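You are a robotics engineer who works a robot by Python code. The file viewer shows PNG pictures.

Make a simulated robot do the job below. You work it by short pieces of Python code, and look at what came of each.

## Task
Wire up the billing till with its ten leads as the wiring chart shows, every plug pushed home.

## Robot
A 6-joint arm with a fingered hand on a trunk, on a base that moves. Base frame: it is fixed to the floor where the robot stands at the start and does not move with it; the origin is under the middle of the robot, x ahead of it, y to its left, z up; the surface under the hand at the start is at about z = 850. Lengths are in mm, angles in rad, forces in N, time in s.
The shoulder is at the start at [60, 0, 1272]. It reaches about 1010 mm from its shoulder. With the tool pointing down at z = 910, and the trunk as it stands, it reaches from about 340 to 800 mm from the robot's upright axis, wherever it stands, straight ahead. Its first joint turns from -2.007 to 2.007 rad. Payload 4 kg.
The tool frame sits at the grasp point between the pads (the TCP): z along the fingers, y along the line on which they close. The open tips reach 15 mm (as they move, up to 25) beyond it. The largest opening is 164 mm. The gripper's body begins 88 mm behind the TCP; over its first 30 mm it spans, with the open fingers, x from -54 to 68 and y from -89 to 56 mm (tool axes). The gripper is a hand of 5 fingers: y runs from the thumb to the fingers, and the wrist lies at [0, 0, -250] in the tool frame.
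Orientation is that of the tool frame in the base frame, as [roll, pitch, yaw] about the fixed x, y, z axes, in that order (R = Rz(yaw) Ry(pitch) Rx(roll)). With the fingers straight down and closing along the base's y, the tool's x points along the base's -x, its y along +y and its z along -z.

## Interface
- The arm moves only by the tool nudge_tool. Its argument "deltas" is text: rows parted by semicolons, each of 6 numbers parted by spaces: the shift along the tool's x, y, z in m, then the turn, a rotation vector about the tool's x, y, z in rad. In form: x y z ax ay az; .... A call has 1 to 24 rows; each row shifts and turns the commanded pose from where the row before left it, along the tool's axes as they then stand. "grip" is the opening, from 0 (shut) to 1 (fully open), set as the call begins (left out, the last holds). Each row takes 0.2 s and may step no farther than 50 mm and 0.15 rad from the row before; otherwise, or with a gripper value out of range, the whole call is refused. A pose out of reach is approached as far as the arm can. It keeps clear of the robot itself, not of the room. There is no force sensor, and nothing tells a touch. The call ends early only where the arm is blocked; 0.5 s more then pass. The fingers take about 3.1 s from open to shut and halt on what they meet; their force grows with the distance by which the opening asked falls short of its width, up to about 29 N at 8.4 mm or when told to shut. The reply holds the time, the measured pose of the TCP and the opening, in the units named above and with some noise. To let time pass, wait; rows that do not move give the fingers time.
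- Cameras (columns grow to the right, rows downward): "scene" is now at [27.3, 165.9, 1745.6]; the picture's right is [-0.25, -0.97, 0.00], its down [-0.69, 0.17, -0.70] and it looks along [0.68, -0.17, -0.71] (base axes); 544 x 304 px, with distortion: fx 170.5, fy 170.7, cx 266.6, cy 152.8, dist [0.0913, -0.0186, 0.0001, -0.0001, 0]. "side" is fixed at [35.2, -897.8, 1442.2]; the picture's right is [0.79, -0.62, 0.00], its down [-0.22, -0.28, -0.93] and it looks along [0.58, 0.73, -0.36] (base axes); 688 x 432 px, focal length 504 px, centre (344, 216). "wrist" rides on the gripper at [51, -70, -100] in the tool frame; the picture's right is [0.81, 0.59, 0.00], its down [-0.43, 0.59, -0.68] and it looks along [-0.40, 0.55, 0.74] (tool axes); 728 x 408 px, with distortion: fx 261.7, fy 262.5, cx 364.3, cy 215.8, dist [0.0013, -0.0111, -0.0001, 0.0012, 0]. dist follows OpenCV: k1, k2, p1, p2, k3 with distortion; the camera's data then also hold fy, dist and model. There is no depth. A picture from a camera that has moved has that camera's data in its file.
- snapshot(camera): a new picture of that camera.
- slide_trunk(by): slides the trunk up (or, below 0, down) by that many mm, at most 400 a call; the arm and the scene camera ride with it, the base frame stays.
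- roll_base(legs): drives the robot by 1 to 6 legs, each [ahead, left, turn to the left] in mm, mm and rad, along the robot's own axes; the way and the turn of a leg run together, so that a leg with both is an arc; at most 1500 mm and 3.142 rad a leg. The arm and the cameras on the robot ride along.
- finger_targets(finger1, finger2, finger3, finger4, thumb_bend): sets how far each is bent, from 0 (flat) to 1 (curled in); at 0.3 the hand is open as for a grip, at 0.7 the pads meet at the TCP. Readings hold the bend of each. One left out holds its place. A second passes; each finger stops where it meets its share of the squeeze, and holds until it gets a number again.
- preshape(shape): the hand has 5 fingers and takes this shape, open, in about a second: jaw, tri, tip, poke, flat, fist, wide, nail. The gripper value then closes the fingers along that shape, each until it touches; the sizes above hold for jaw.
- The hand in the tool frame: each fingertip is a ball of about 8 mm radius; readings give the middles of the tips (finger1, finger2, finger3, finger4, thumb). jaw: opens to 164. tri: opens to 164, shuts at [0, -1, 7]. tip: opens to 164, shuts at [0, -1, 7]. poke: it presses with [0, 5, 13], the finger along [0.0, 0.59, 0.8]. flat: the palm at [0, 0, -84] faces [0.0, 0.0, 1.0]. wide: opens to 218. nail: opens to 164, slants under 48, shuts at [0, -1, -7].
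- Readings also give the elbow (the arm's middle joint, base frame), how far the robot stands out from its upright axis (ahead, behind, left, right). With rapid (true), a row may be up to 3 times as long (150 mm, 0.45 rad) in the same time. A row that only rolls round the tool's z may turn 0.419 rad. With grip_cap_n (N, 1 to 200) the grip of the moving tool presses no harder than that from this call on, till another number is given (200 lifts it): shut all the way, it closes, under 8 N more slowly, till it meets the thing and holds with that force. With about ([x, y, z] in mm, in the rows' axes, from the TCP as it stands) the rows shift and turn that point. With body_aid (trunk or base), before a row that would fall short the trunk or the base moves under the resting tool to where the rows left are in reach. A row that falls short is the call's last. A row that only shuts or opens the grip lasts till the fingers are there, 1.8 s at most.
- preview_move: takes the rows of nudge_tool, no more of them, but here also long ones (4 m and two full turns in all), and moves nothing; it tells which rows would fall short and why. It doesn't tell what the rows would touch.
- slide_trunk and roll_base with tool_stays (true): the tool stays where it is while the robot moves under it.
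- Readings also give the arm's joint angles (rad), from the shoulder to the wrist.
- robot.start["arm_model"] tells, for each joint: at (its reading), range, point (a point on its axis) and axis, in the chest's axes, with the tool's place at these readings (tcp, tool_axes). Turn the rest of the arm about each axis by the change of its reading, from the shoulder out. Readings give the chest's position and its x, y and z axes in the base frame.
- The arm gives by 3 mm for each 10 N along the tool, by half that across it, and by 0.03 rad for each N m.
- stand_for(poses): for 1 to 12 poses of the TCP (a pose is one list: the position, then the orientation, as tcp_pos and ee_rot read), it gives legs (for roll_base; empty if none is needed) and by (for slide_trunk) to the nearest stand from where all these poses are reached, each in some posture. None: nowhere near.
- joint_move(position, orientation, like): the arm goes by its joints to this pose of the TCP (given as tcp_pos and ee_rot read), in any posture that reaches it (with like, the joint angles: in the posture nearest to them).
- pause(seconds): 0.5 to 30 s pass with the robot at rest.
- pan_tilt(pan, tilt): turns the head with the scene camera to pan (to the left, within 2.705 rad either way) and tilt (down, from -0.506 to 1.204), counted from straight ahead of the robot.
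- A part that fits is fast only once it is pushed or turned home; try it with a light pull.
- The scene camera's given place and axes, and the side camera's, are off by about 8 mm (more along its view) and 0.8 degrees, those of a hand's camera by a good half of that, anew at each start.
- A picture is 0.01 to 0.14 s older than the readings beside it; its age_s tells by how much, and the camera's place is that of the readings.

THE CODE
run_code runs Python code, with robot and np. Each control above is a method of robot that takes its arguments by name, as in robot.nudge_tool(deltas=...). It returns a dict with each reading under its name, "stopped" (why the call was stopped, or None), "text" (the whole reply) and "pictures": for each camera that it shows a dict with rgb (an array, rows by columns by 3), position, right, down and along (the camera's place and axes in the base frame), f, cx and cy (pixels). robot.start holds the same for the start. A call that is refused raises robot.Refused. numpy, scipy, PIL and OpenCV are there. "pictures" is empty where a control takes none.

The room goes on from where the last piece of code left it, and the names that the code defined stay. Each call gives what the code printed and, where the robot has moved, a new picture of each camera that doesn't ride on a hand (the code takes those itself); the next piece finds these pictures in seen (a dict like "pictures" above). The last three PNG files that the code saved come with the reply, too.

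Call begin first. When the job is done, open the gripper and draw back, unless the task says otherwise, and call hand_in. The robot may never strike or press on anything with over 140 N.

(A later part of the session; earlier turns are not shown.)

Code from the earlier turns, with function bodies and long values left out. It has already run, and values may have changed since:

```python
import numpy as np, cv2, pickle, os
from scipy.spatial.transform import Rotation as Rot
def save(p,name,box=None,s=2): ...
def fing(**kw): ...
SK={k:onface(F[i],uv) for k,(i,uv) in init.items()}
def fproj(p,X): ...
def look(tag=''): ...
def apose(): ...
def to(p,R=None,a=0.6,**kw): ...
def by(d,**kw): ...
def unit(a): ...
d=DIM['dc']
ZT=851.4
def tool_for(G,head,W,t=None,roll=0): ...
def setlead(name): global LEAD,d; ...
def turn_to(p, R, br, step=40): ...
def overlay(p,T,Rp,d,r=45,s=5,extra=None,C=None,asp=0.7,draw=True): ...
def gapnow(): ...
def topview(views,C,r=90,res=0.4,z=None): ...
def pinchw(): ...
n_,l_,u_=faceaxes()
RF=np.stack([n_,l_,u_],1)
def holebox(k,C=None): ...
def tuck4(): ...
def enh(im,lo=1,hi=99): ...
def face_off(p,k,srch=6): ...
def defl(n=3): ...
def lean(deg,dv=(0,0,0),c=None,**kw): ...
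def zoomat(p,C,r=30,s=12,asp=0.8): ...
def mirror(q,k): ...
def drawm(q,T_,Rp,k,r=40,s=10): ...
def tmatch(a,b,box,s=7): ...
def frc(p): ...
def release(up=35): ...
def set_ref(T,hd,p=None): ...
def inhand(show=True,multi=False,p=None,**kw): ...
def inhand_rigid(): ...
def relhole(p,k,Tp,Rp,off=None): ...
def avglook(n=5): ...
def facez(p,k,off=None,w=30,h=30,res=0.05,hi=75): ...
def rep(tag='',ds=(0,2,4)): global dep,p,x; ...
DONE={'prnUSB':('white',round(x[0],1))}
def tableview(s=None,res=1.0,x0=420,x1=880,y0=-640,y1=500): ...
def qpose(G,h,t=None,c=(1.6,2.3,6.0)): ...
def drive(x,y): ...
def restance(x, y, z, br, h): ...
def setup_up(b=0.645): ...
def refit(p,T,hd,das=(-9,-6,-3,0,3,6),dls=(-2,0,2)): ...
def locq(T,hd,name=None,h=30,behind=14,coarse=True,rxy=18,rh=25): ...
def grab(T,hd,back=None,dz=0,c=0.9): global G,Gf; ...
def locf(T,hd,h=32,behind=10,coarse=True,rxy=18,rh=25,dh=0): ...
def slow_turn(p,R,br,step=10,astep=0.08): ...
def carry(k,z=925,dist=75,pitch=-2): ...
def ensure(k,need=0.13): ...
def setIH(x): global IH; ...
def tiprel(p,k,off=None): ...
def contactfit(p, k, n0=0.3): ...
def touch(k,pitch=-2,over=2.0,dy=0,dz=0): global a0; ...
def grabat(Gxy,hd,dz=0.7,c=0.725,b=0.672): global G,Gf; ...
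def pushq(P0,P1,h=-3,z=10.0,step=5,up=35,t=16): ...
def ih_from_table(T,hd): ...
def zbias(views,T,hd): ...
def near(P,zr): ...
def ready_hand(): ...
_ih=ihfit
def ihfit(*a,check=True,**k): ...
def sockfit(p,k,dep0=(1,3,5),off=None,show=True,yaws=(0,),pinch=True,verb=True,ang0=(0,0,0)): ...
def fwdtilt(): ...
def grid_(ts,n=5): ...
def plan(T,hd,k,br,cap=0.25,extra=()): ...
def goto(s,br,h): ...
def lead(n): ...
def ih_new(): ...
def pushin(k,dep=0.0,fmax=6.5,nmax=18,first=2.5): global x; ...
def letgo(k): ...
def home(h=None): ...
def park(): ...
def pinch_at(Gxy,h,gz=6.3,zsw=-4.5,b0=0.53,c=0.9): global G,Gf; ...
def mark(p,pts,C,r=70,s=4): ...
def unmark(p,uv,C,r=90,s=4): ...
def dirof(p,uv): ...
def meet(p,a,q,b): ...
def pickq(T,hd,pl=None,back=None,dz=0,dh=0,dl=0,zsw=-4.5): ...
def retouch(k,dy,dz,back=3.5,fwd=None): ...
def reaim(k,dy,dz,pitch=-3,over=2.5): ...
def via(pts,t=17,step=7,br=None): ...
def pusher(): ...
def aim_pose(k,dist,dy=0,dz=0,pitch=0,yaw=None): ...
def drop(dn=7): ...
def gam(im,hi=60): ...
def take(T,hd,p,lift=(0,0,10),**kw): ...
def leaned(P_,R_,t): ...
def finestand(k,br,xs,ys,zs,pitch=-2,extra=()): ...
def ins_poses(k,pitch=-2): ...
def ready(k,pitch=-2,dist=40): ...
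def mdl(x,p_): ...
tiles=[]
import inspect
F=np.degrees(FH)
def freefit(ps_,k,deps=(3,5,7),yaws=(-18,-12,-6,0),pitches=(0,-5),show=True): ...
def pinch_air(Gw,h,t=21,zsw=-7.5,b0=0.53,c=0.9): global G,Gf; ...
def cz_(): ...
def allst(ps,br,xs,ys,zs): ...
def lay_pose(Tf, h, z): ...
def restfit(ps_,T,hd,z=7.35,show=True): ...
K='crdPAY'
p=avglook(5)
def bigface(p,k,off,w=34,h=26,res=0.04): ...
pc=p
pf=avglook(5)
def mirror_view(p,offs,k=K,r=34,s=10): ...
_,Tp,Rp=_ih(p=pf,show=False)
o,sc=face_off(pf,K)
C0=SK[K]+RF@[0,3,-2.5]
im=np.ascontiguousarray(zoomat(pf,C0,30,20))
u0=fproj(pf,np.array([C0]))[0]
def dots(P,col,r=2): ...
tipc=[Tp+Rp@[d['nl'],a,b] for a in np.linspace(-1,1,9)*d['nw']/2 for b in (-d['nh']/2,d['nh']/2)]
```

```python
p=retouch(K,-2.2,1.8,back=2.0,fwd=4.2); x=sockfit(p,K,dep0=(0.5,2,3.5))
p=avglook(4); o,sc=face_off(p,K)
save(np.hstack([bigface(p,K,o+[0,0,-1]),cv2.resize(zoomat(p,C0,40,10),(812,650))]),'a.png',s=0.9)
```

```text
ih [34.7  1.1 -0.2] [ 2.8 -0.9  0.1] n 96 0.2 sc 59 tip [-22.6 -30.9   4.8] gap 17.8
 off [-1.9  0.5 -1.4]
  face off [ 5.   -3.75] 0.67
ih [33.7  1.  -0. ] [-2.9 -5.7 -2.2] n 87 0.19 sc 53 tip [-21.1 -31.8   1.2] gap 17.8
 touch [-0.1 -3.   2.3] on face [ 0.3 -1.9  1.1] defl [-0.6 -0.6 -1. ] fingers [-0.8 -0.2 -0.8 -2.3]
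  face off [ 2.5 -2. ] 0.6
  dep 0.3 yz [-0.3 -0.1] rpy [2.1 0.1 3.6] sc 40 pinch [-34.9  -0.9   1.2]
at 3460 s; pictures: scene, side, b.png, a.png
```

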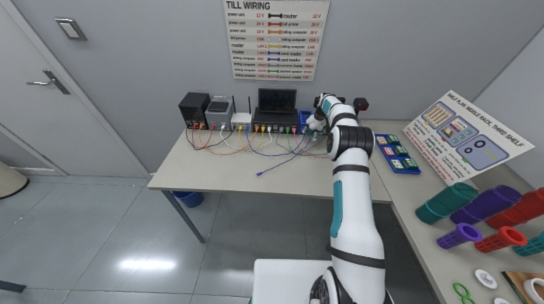

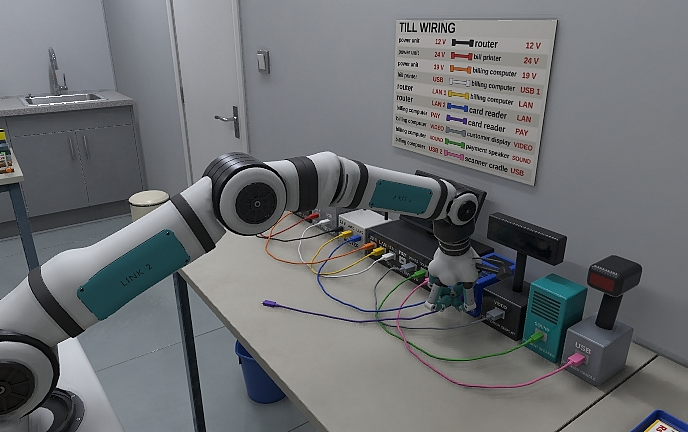

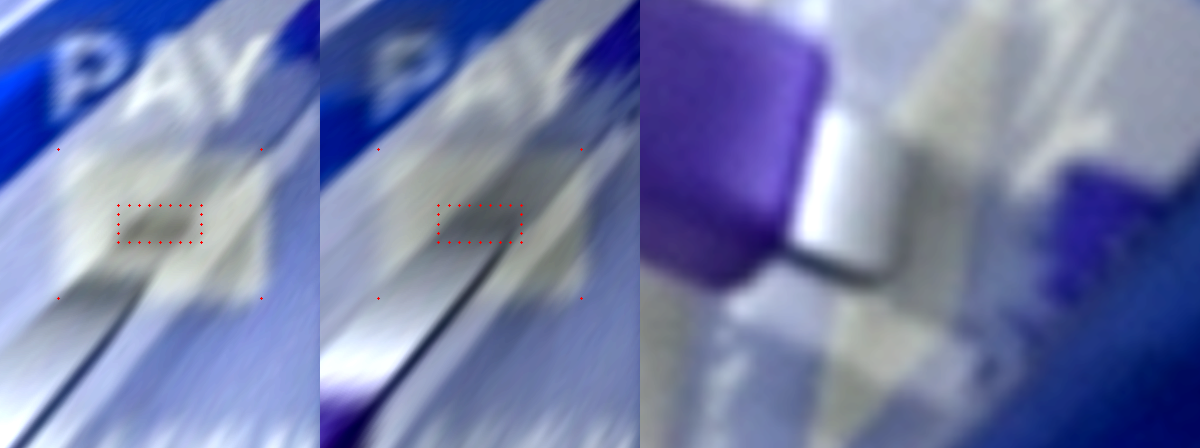

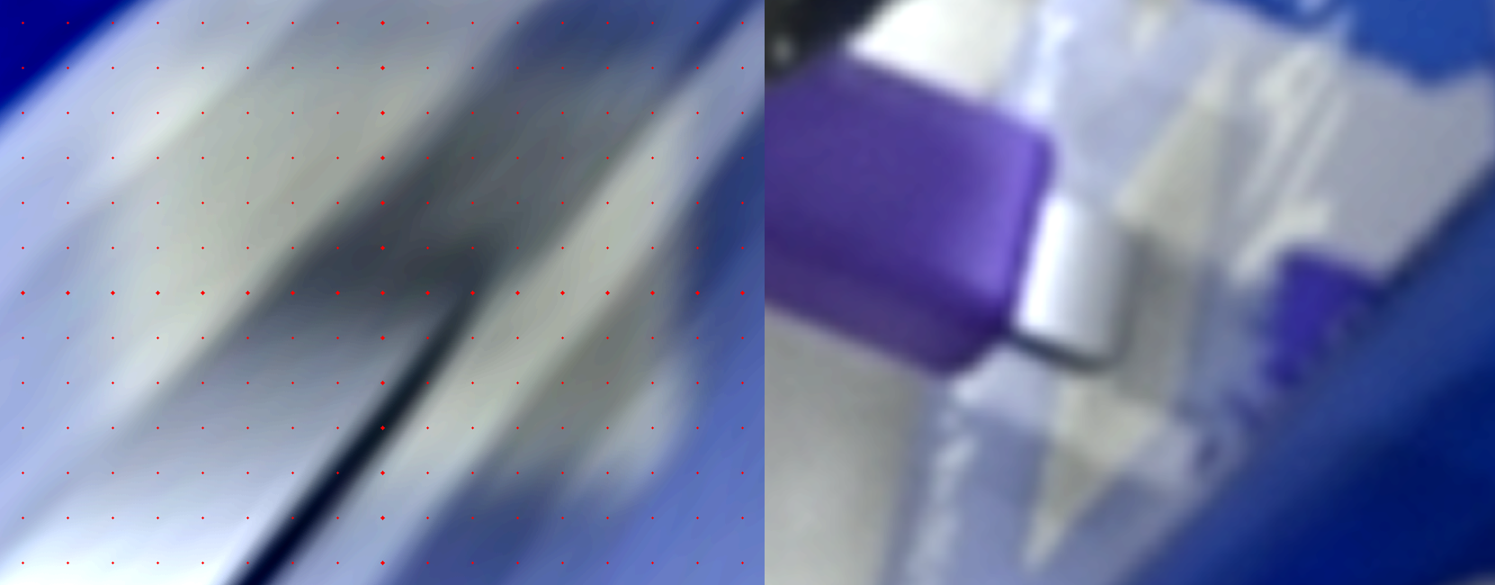

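```python
fr=[zoomat(p,C0,26,9)]
for i in range(2):
    by(1.3*n_,step=1.3,a=0); p=avglook(2); fr.append(zoomat(p,C0,26,9)); print(defl(2)[0],frc(p),round(gapnow(),1)); x=sockfit(p,K,dep0=(0,1.5,3)); print()
save(np.hstack(fr),'b.png',s=1)
```

```text
[-1.9  1.4 -0.4] [-1.1 -0.4 -0.9 -1.8] 17.8
  dep 0.5 yz [-0.4 -0.2] rpy [ 1.5 -0.1  2.1] sc 42 pinch [-34.6  -1.    1.2] 
[-2.1  0.  -1.2] [-1.3 -1.  -1.2 -2.3] 17.8
  dep 0.7 yz [-0.4 -0.2] rpy [2.  0.1 2.3] sc 38 pinch [-34.3  -1.    1.2]
at 3461 s; pictures: scene, side, b.png
```

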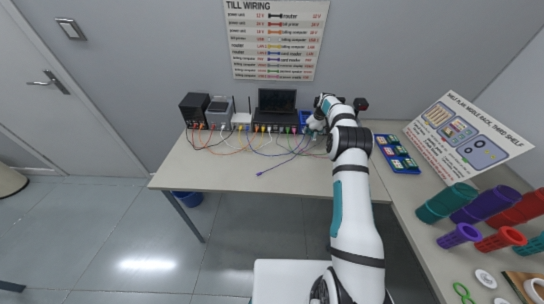

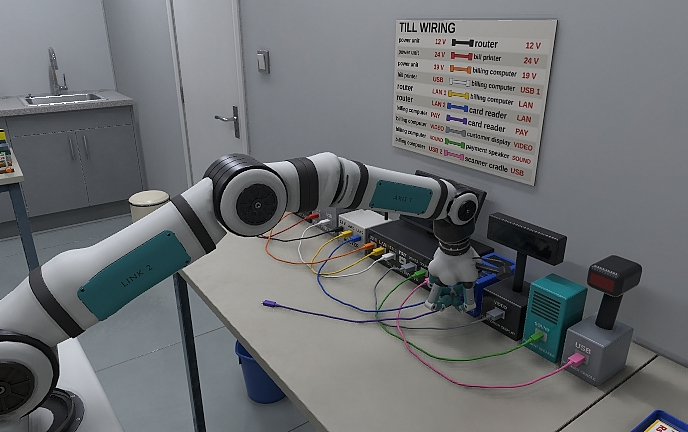

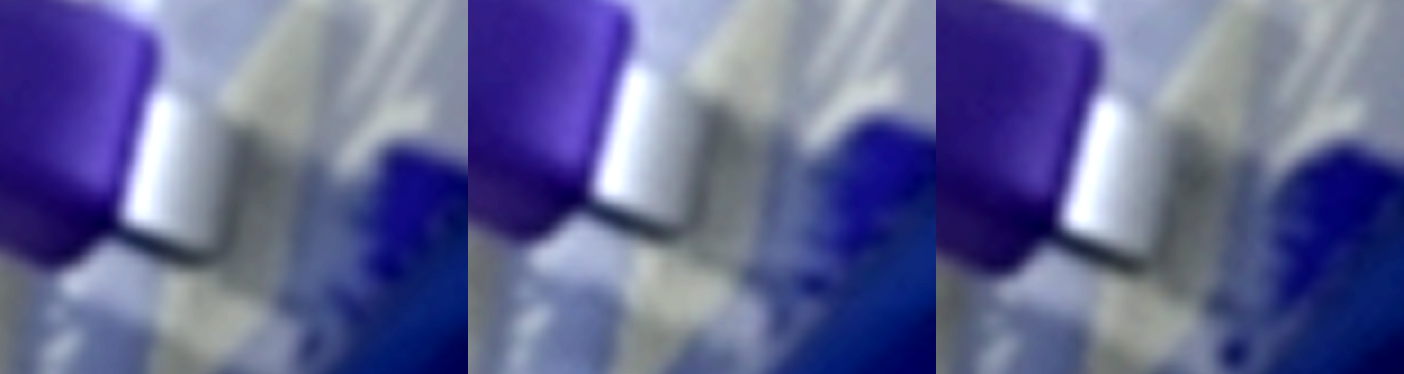

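```python
ok=pushin(K,dep=0.7,first=1.3,nmax=6); print(ok,defl(),fwdtilt())
p=avglook(3); save(np.hstack([zoomat(p,C0,40,9),cv2.resize(enh(p['rgb'][100:330,270:520]),(626,576))]),'b.png',s=1)
```

```text
d1.2 f2.1 r2 p0 y2 s40 g19 | d1.7 f3.1 r1 p-3 y2 s40 g18 | d1.9 f3.3 r1 p-2 y1 s41 g17 | d2.1 f3.9 r1 p0 y1 s38 g17 | d2.2 f4.3 r1 p0 y2 s29 g17 | d2.4 f4.8 r1 p-3 y0 s28 g16
False (array([-4.8,  0.2, -3.3]), array([-0.13,  0.47, -0.19])) 13.149674586092456
at 3466 s; pictures: scene, side, b.png
```

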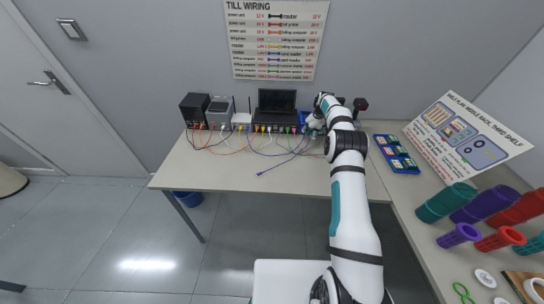

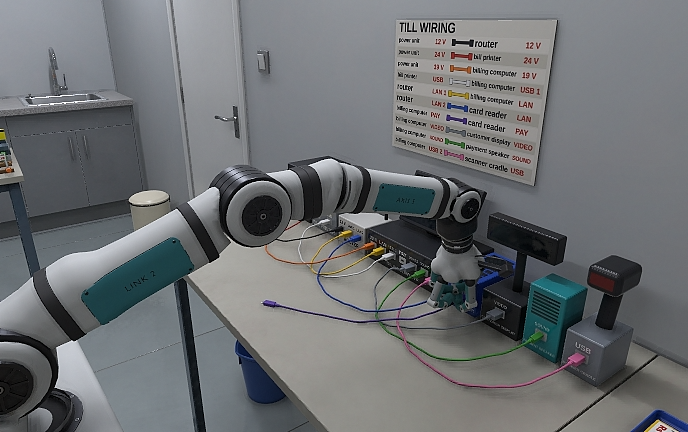

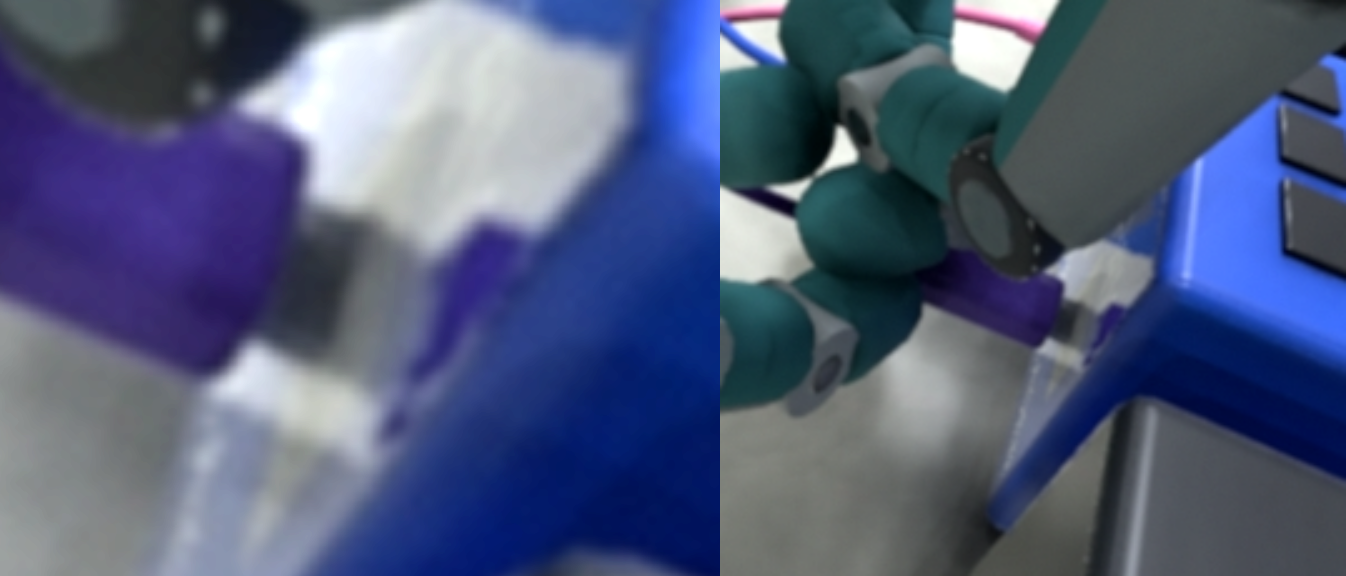

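```python
for i in range(2):
    lean(4.5,dv=(0,0,-0.8),step=1,tol=16); p=look(); x=sockfit(p,K,dep0=(1.5,3,5,6.5)); print(defl(2)[0],round(gapnow(),1),round(fwdtilt(),1))
p=avglook(3); save(np.hstack([zoomat(p,C0,40,9),cv2.resize(enh(p['rgb'][100:330,270:520]),(626,576))]),'b.png',s=1)
```

```text
dep 2.6 yz [-0.4 -0.3] rpy [ 0.3 -2.3  0.4] sc 33 pinch [-32.1  -1.5   0.4] [-4.9 -0.4 -2.4] 17.2 17.6
  dep 2.6 yz [-0.2 -0. ] rpy [-2.9 -2.8  0.5] sc 27 pinch [-31.7  -1.6   0.6] [-5.5  0.  -1.7] 16.9 22.1
at 3467 s; pictures: scene, side, b.png
```

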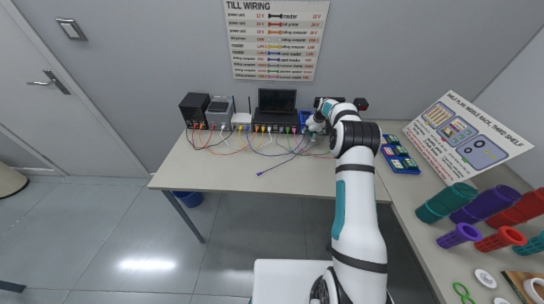

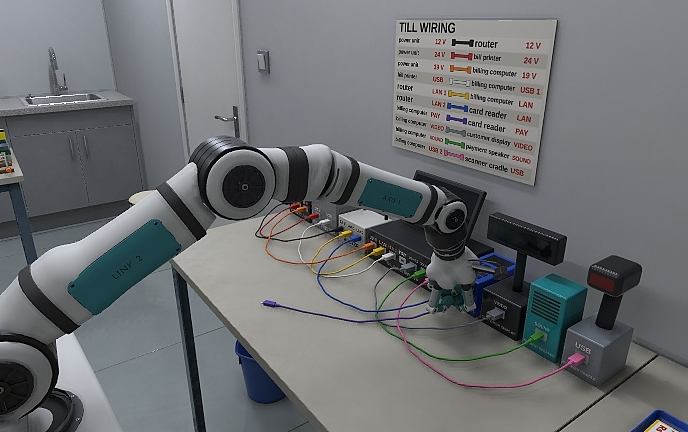

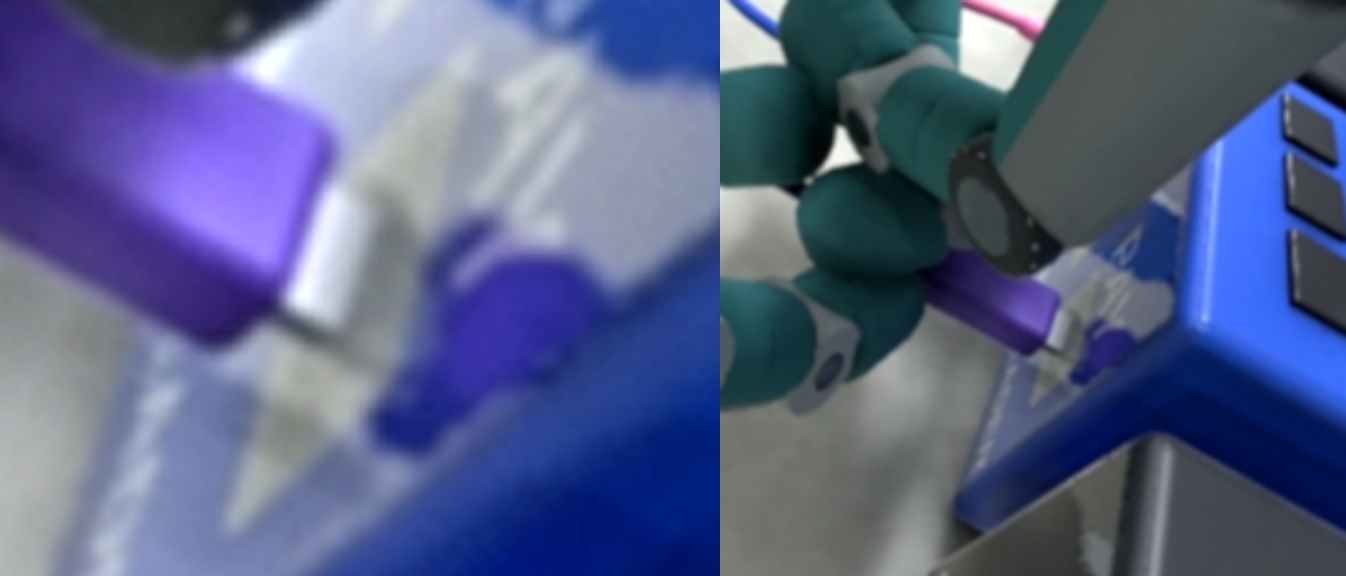

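```python
ok=pushin(K,dep=2.6,first=1.3,nmax=12); print(ok,defl(),fwdtilt())
p=avglook(3); save(np.hstack([zoomat(p,C0,40,9),cv2.resize(enh(p['rgb'][100:330,270:520]),(626,576))]),'b.png',s=1)
```

```text
d2.9 f4.8 r-4 p-4 y-1 s33 g17 | d3.5 f6.2 r-3 p-1 y0 s28 g17 | d6.3 f4.8 r-3 p-1 y2 s25 g18 | d6.4 f6.4 r-3 p-2 y0 s23 g18 | d6.6 f6.6 r-4 p-2 y0 s24 g17
True (array([-6.6, -0.9, -3.8]), array([-0.03,  0.55,  0.02])) 22.11860810616903
at 3471 s; pictures: scene, side, b.png
```

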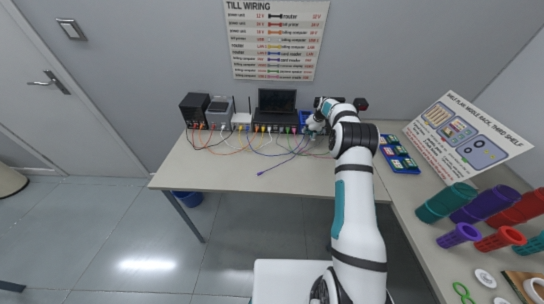

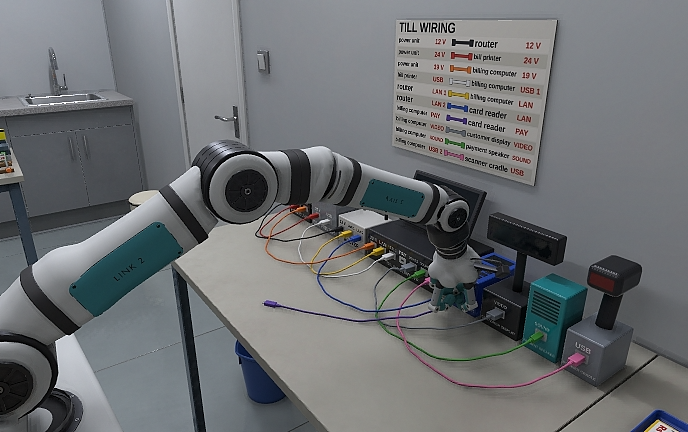

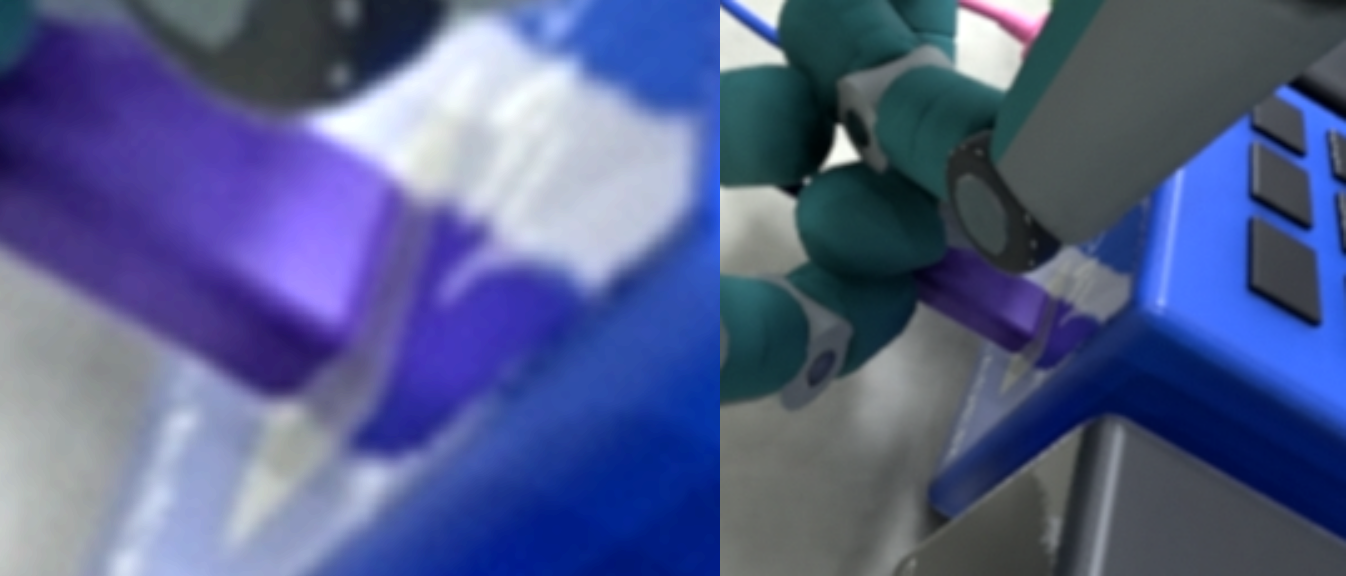

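```python
def letgo2(k,pull=6.0):
    e=defl(2)[0]; by(RF@np.array([e[0]-2.0,0,min(0,(e[2]+0.8)*0.4)]),step=2,a=0,tol=16); e=defl(3)[0]; print('unloaded',e)
    lat=np.array([0,e[1],e[2]+0.7]); lat[np.abs(lat)<0.7]=0
    by(RF@(np.array([-(pull-2.0),0,0])+lat),step=2,a=0,tol=16); by(-2.0*n_,step=1.5,a=0); print('pull',defl(3)[0])
    fing(finger1=0.62,finger3=0.62); by(-4*n_+15*u_,step=4,a=0.6); p=avglook(3); x=sockfit(p,k,dep0=(d['nl']-3.5,d['nl']-2,d['nl']-0.5),pinch=False); DONE[k]=(LEAD,round(float(d['nl']-x[0]),1)); print('gap to face',DONE[k])
    save(zoomat(p,SK[k]-10*n_,42,8),'z.png',s=1)
    by(-45*n_+50*u_,step=12,a=0.7); return p
p=letgo2(K); x2,T_,Rp,q=freefit([p],K,deps=(3.5,6.3),yaws=(-4,0,4),pitches=(0,)); save(tiles[-1],'b.png',s=1.5)
```

```text
unloaded [-1.7 -1.  -3.2]
pull [ 0.7 -0.7 -1.2]
  dep 6.1 yz [0.1 0.1] rpy [-1.4  0.4  0. ] sc 57 pinch 
gap to face ('purple', 0.5)
59.5 [ 5.7 -0.2  0.6] [-3.6  1.4  1. ]
59.2 [ 5.9 -0.3  0.7] [-3.2  0.8  0.6]
58.4 [ 5.9 -0.3  0.7] [-3.3  0.4  0.3]
57.8 [ 5.9 -0.3  0.7] [-3.2  0.7  0.6]
at 3477 s; pictures: scene, side, z.png, b.png
```

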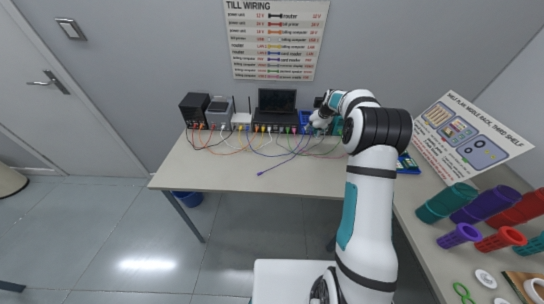

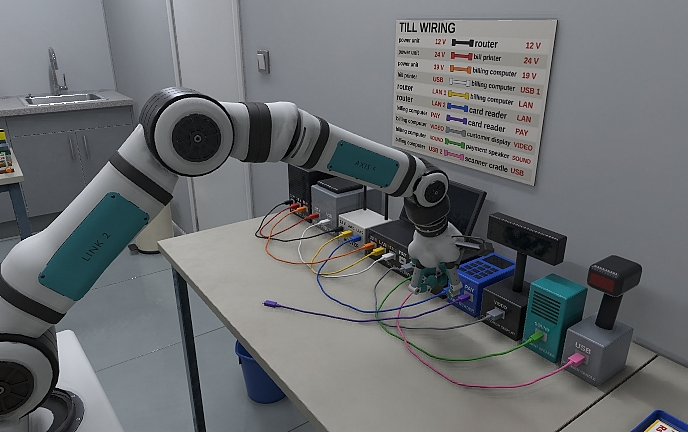

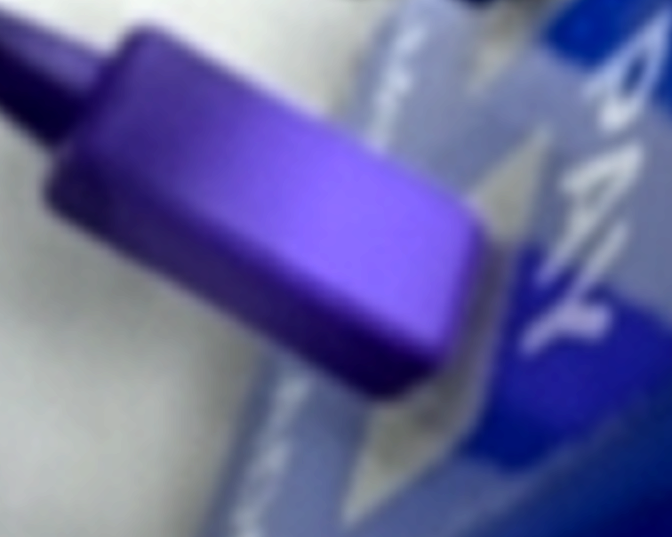

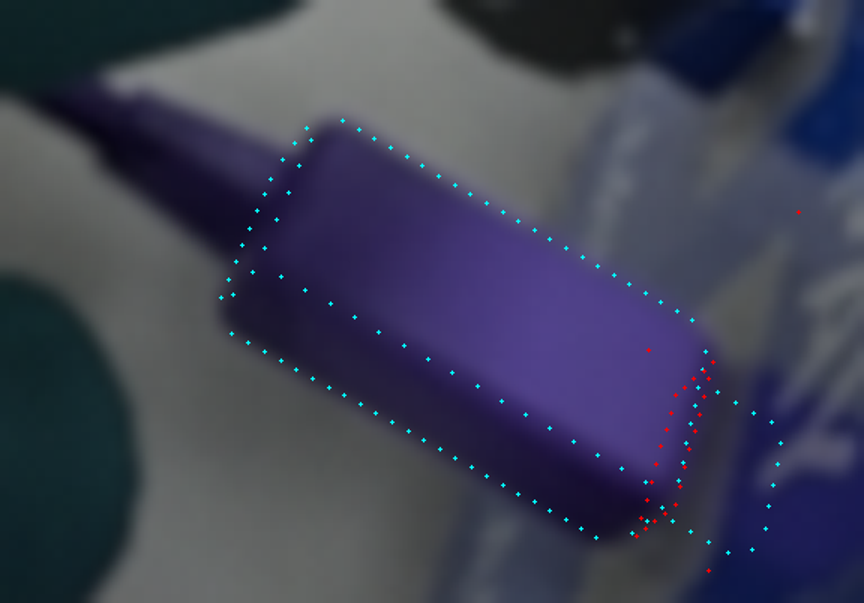

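```python
park()
save(tableview(res=0.75),'a.png',s=1)
```

```text
f4 (-14.4, 0.7, -18.3) [0.75, 0.76, 0.75, 0.86, 1.0]
at 3490 s; pictures: scene, side, a.png
```

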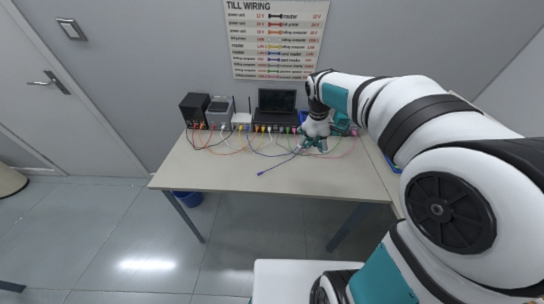

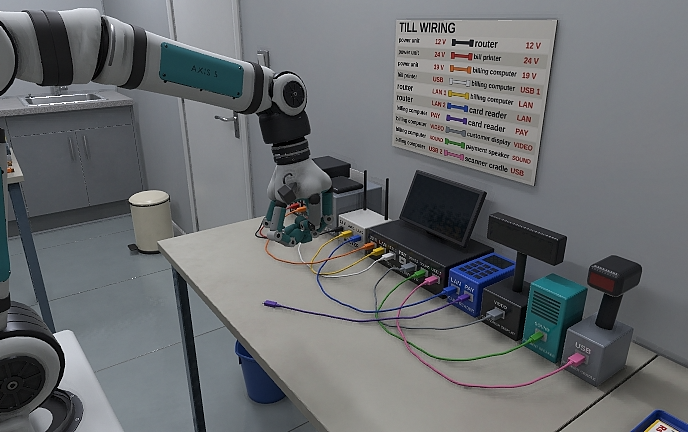

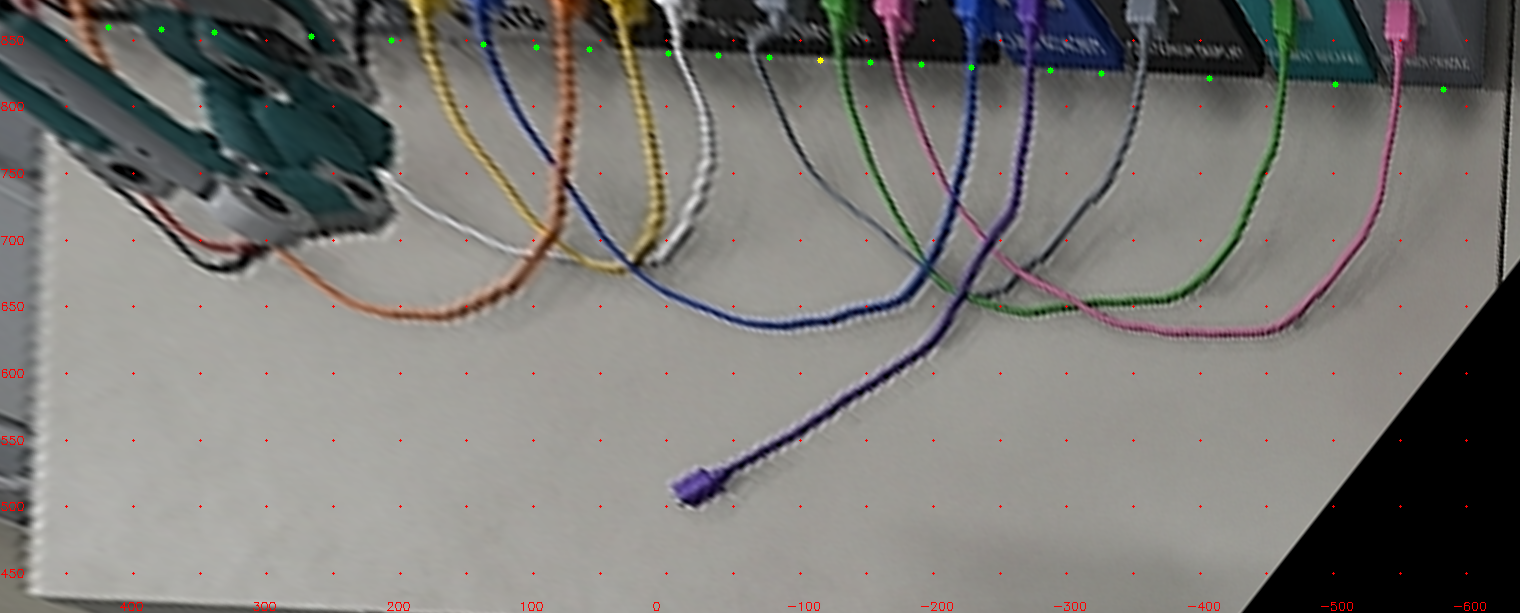

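```python
T=np.array([505,-15,0.]); hd=120; K='cmpPAY'
G0=np.r_[T[:2],ZT+8]-33*unit(hd)
pk=[tool_for(G0,hd,7),tool_for(G0+[0,0,50]-12*unit(hd),hd,7)]
rs=[tool_for(np.array([580,-45,ZT+16]),60,7),tool_for(np.array([630,-70,ZT+22]),10,7),tool_for(np.array([632,-115,ZT+12]),3,7),tool_for(np.array([620,-115,ZT+60]),10,7)]
ins=[tool_for(SK[K]+RF@[-110,0,25],F,7,t=19),tool_for(SK[K]+RF@[-45,0,1],F,7,t=14),tool_for(SK[K]+RF@[-25,0,1],F,7,t=25),tool_for(SK[K]+RF@[-45,0,1],F+5,7,t=19),tool_for(SK[K]+RF@[-45,0,1],F-5,7,t=19)]
print('pick+rest br2'); 
for o in allst(pk+rs,2,range(-60,181,40),range(-50,451,50),(1065,1200,1340))[:4]: print(o)
print('rest+ins br2')
for o in allst(rs[2:]+ins,2,range(60,181,20),range(150,501,50),(1130,1200,1270,1340))[:3]: print(o)
print('rest+ins br1')
for o in allst([tool_for(np.array([632,-115,ZT+9]),h_,7) for h_ in (10,25)]+[rs[3]]+ins,1,range(-80,121,20),(-250,-225,-200),(1000,1065,1130,1200))[:3]: print(o)
```

```text
pick+rest br2
(0.35, 100, 300, 1200, [0.5, 0.41, 0.55, 0.35, 0.37, 0.49])
(0.34, 60, 300, 1200, [0.45, 0.35, 0.56, 0.4, 0.34, 0.46])
(0.33, 100, 350, 1200, [0.42, 0.33, 0.57, 0.45, 0.44, 0.54])
(0.32, 60, 350, 1340, [0.39, 0.41, 0.41, 0.36, 0.32, 0.38])
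rest+ins br2
(0.04, 160, 250, 1340, [0.06, 0.14, 0.11, 0.04, 0.14, 0.24, 0.13])
(0.02, 140, 300, 1340, [0.17, 0.26, 0.24, 0.02, 0.28, 0.29, 0.07])
(0.01, 140, 300, 1270, [0.23, 0.34, 0.31, 0.01, 0.32, 0.26, 0.03])
rest+ins br1
(0.25, 120, -250, 1000, [0.31, 0.25, 0.27, 0.5, 0.56, 0.45, 0.58, 0.62])
(0.23, 100, -250, 1000, [0.37, 0.23, 0.32, 0.55, 0.54, 0.48, 0.61, 0.63])
(0.22, 80, -250, 1000, [0.42, 0.22, 0.37, 0.6, 0.51, 0.51, 0.59, 0.58])
at 3490 s; pictures: none, as the robot has not moved
```

```python
goto((0.34,60,300,1200),2,70); tiles.clear(); lead('purple')
turn_to(*tool_for(np.array([580,-100,ZT+110]),10,7),2); to(*tool_for(np.array([590,-110,ZT+55]),5,7),step=12,a=0.7); p1=avglook(2)
to(*tool_for(np.array([590,-140,ZT+50]),10,7),step=12,a=0.7); p2=avglook(2)
save(topview([p1,p2],(640,-120),r=90,res=0.25,z=ZT+2),'a.png',s=1)
by([0,0,50],step=15,a=0.5)
T,hd,p=locf(T,hd,h=45,rxy=24,rh=30)
save(tiles[-1],'b.png',s=2)
```

```text
chest [ -40.8 -248.2 1201.2] []
base [51.9, 294.4, 0.003]
[593.2, 296.2, 1059.0] [0.14, 0.258, 0.0, 2.009, 0.323, 0.85, 2.203]
sil 0.91 [503.1 -21.2 855. ] 122
fit [501.9 -19.5 854.9] 121.1 108 0.28
at 3518 s; pictures: scene, side, a.png, b.png
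```

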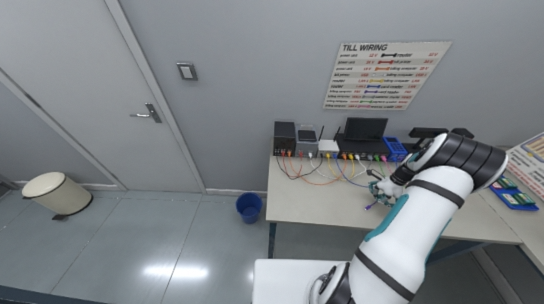

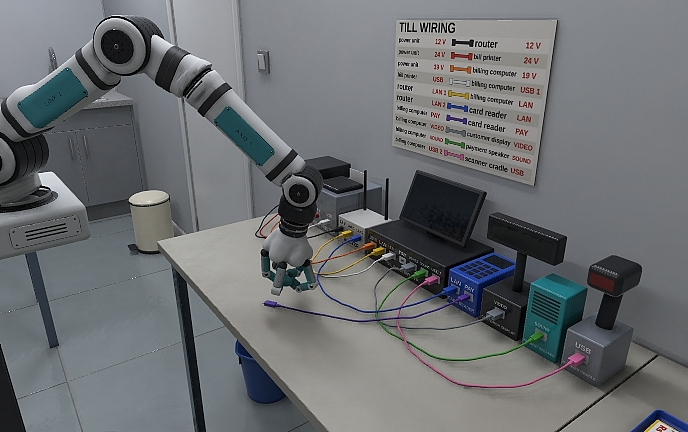

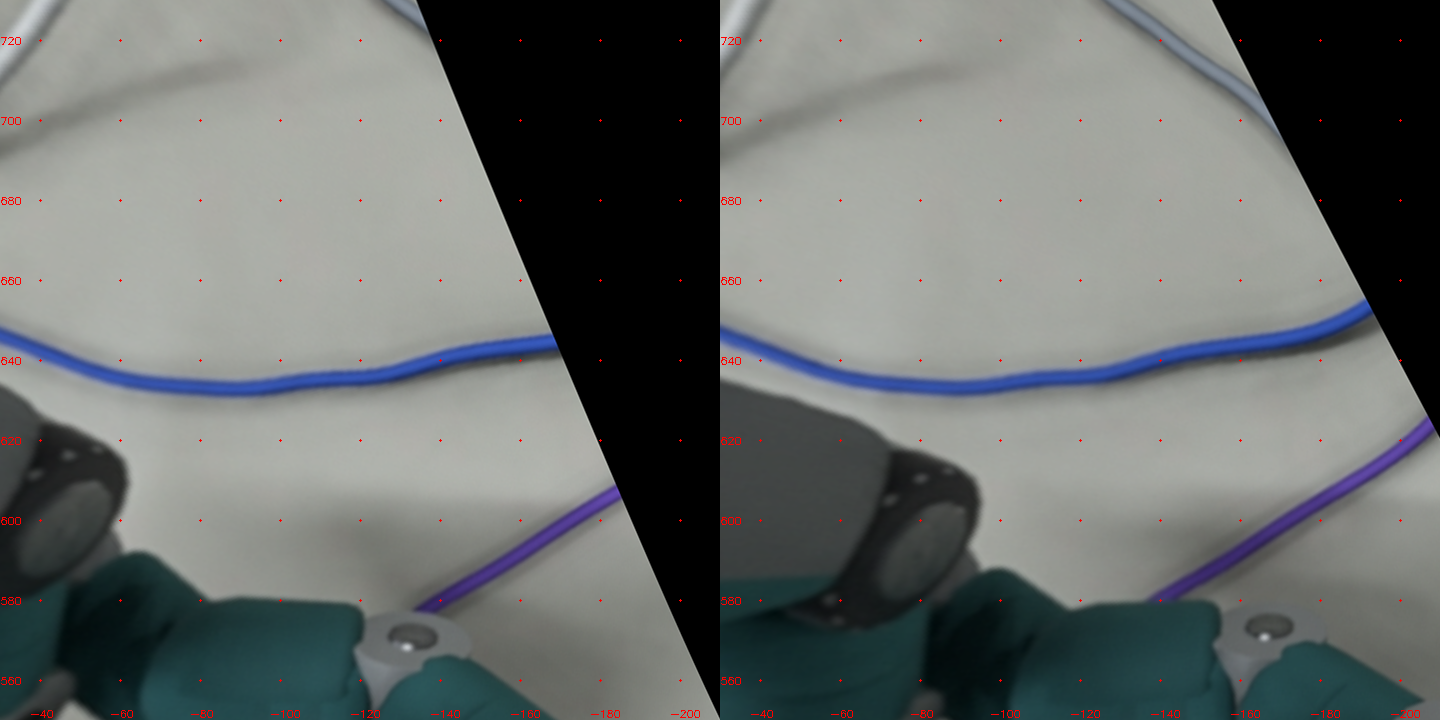

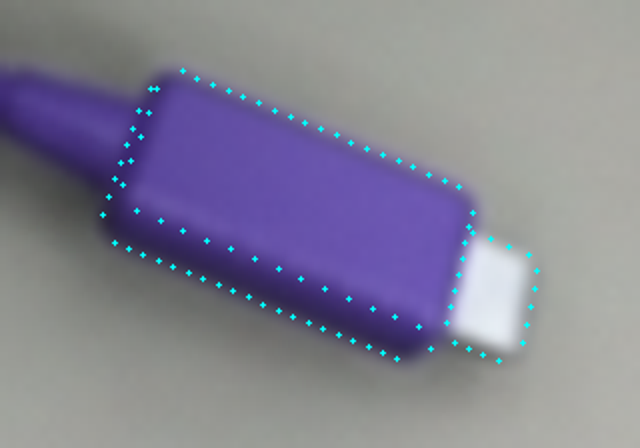

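```python
ok=take(T,hd,p,lift=(0,0,8),back=d['L']+5.8,dz=0.9,zsw=-7.5); print(ok)
if ok:
    via([(535,-58,ZT+16,98),(558,-76,ZT+16,65),(578,-100,ZT+17,32),(588,-118,ZT+19,12)],t=16,step=7,br=2); ihfit()
    save(tableview(res=0.5,x0=460,x1=800,y0=-380,y1=100),'a.png',s=1)
save(tiles[-1],'b.png',s=2)
```

```text
ez -0.2 start [[-5.1, -24.8, 3.1], [-4.6, 25.2, 1.1]] shut [[3.1, -9.0, 3.1], [1.8, 7.1, 2.7]] r,z (8.1, -7.2) (7.4, -7.2) gap 16.2 ez 0.0
ih [34.3 -0.3 -3.5] [-3.2 -3.7  2.5] n 112 0.2 sc 72 tip [-23.4 -31.    4.9] gap 16.2
True
via ok, gap 16.2
ih [34.5  0.  -3. ] [-4.5 -3.3  2.9] n 117 0.23 sc 67 tip [-24.  -30.9   4.8] gap 16.2
at 3531 s; pictures: scene, side, a.png, b.png
```

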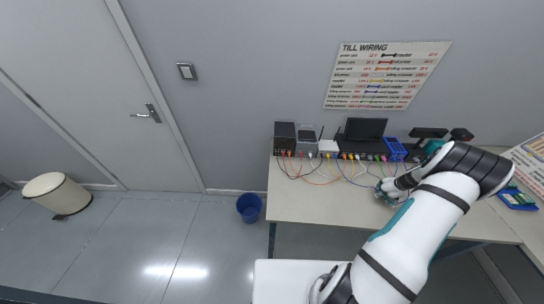

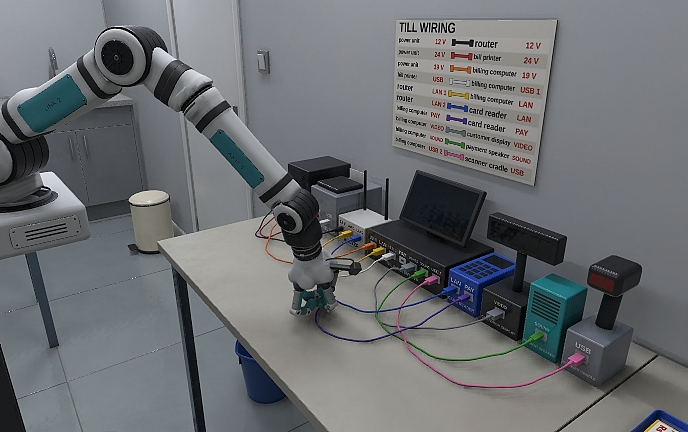

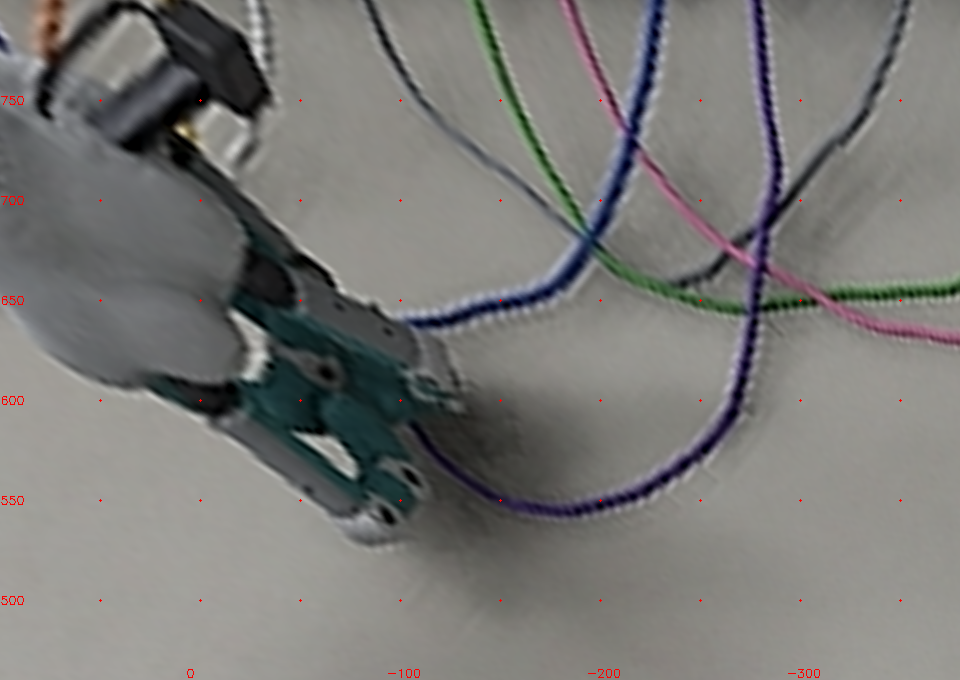

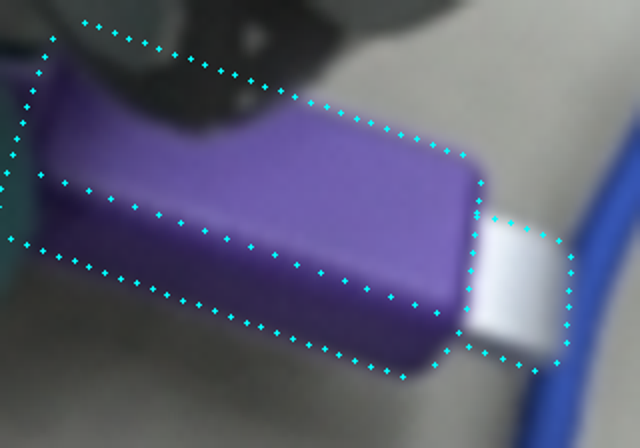

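```python
to(*lay_pose((640,-105),8,ZT+16),step=7,a=0.4); to(*lay_pose((656,-108),3,ZT+16),step=6,a=0.4); to(*lay_pose((655.5,-126),-3,ZT+13),step=5,a=0.4); ihfit(show=False)
P_,R_=lay_pose((655.5,-126),-3,ZT+7.3); to(P_,R_,step=3,a=0); e=apose()[0]-P_; print(e.round(1))
p,Tp,Rp=ihfit(); print(Tp.round(1)-[0,0,ZT],np.degrees(Rot.from_matrix(Rp).as_euler('xyz')).round(1),(pinchw()-[0,0,ZT]).round(1))
save(zoomat(p,Tp-10*Rp[:,0],45,8),'b.png',s=1)
save(tableview(res=0.5,x0=460,x1=800,y0=-380,y1=100),'a.png',s=1)
```

```text
ih [34.4 -0.1 -3.2] [-4.  -4.4  2.3] n 111 0.22 sc 50 tip [-23.6 -31.3   4.1] gap 16.2
[ 0.9  1.  -0.8]
ih [34.1 -0.2 -3.2] [ -6.6 -12.    2.4] n 112 0.21 sc 43 tip [-24.  -32.1  -1.2] gap 16.2
[ 656.2 -125.2   11.1] [-6.5 -7.6 -3. ] [ 622.  -122.9    9.6]
at 3535 s; pictures: scene, side, b.png, a.png
```

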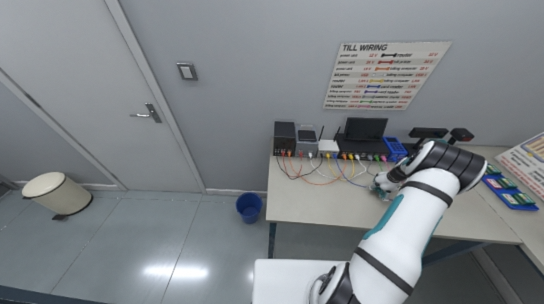

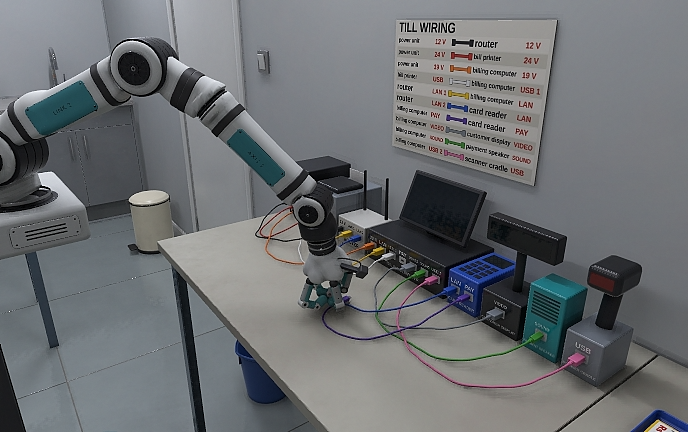

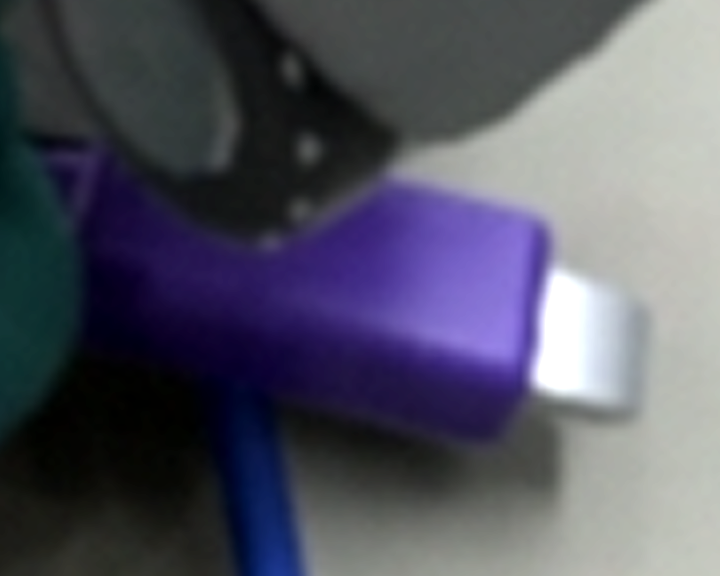

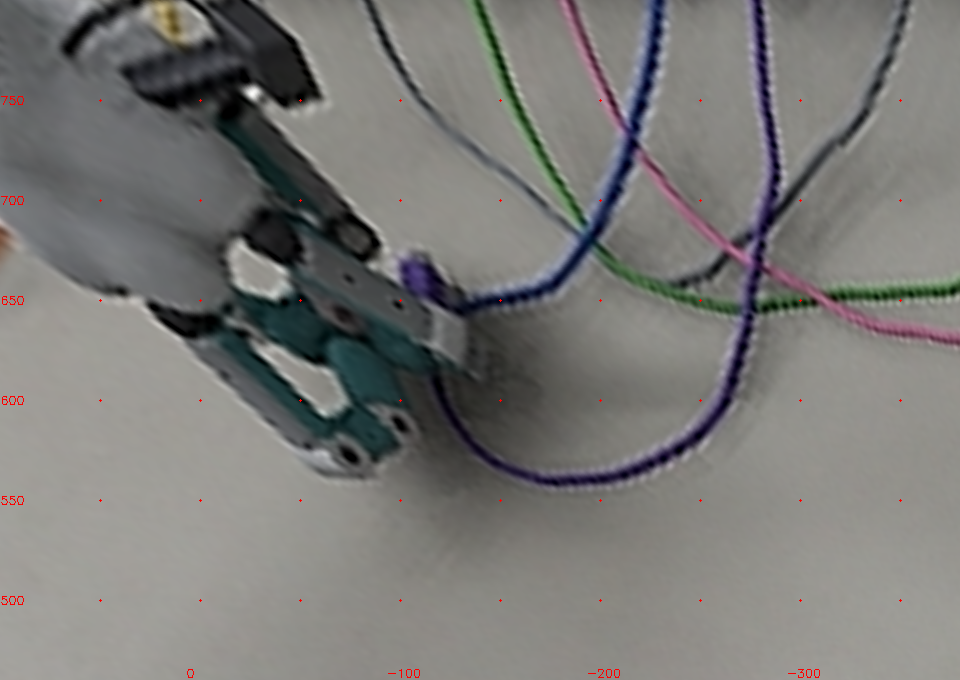

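```python
by([0,0,0.8],step=1,a=0)
fing(finger1=0.66,finger3=0.66); p=look(); z0=zoomat(p,Tp-10*Rp[:,0],50,6); print(round(gapnow(),1))
fing(finger1=0.6,finger3=0.6); p=look(); z1=zoomat(p,Tp-10*Rp[:,0],50,6)
by([-4,0,45],step=8,a=0.5); p=look(); z2=zoomat(p,Tp-10*Rp[:,0],50,6)
save(np.hstack([z0,z1,z2]),'b.png',s=0.85)
save(topview([p],(635,-120),r=70,res=0.2,z=ZT+3),'a.png',s=1)
```

```text
29.2
at 3540 s; pictures: scene, side, b.png, a.png
```

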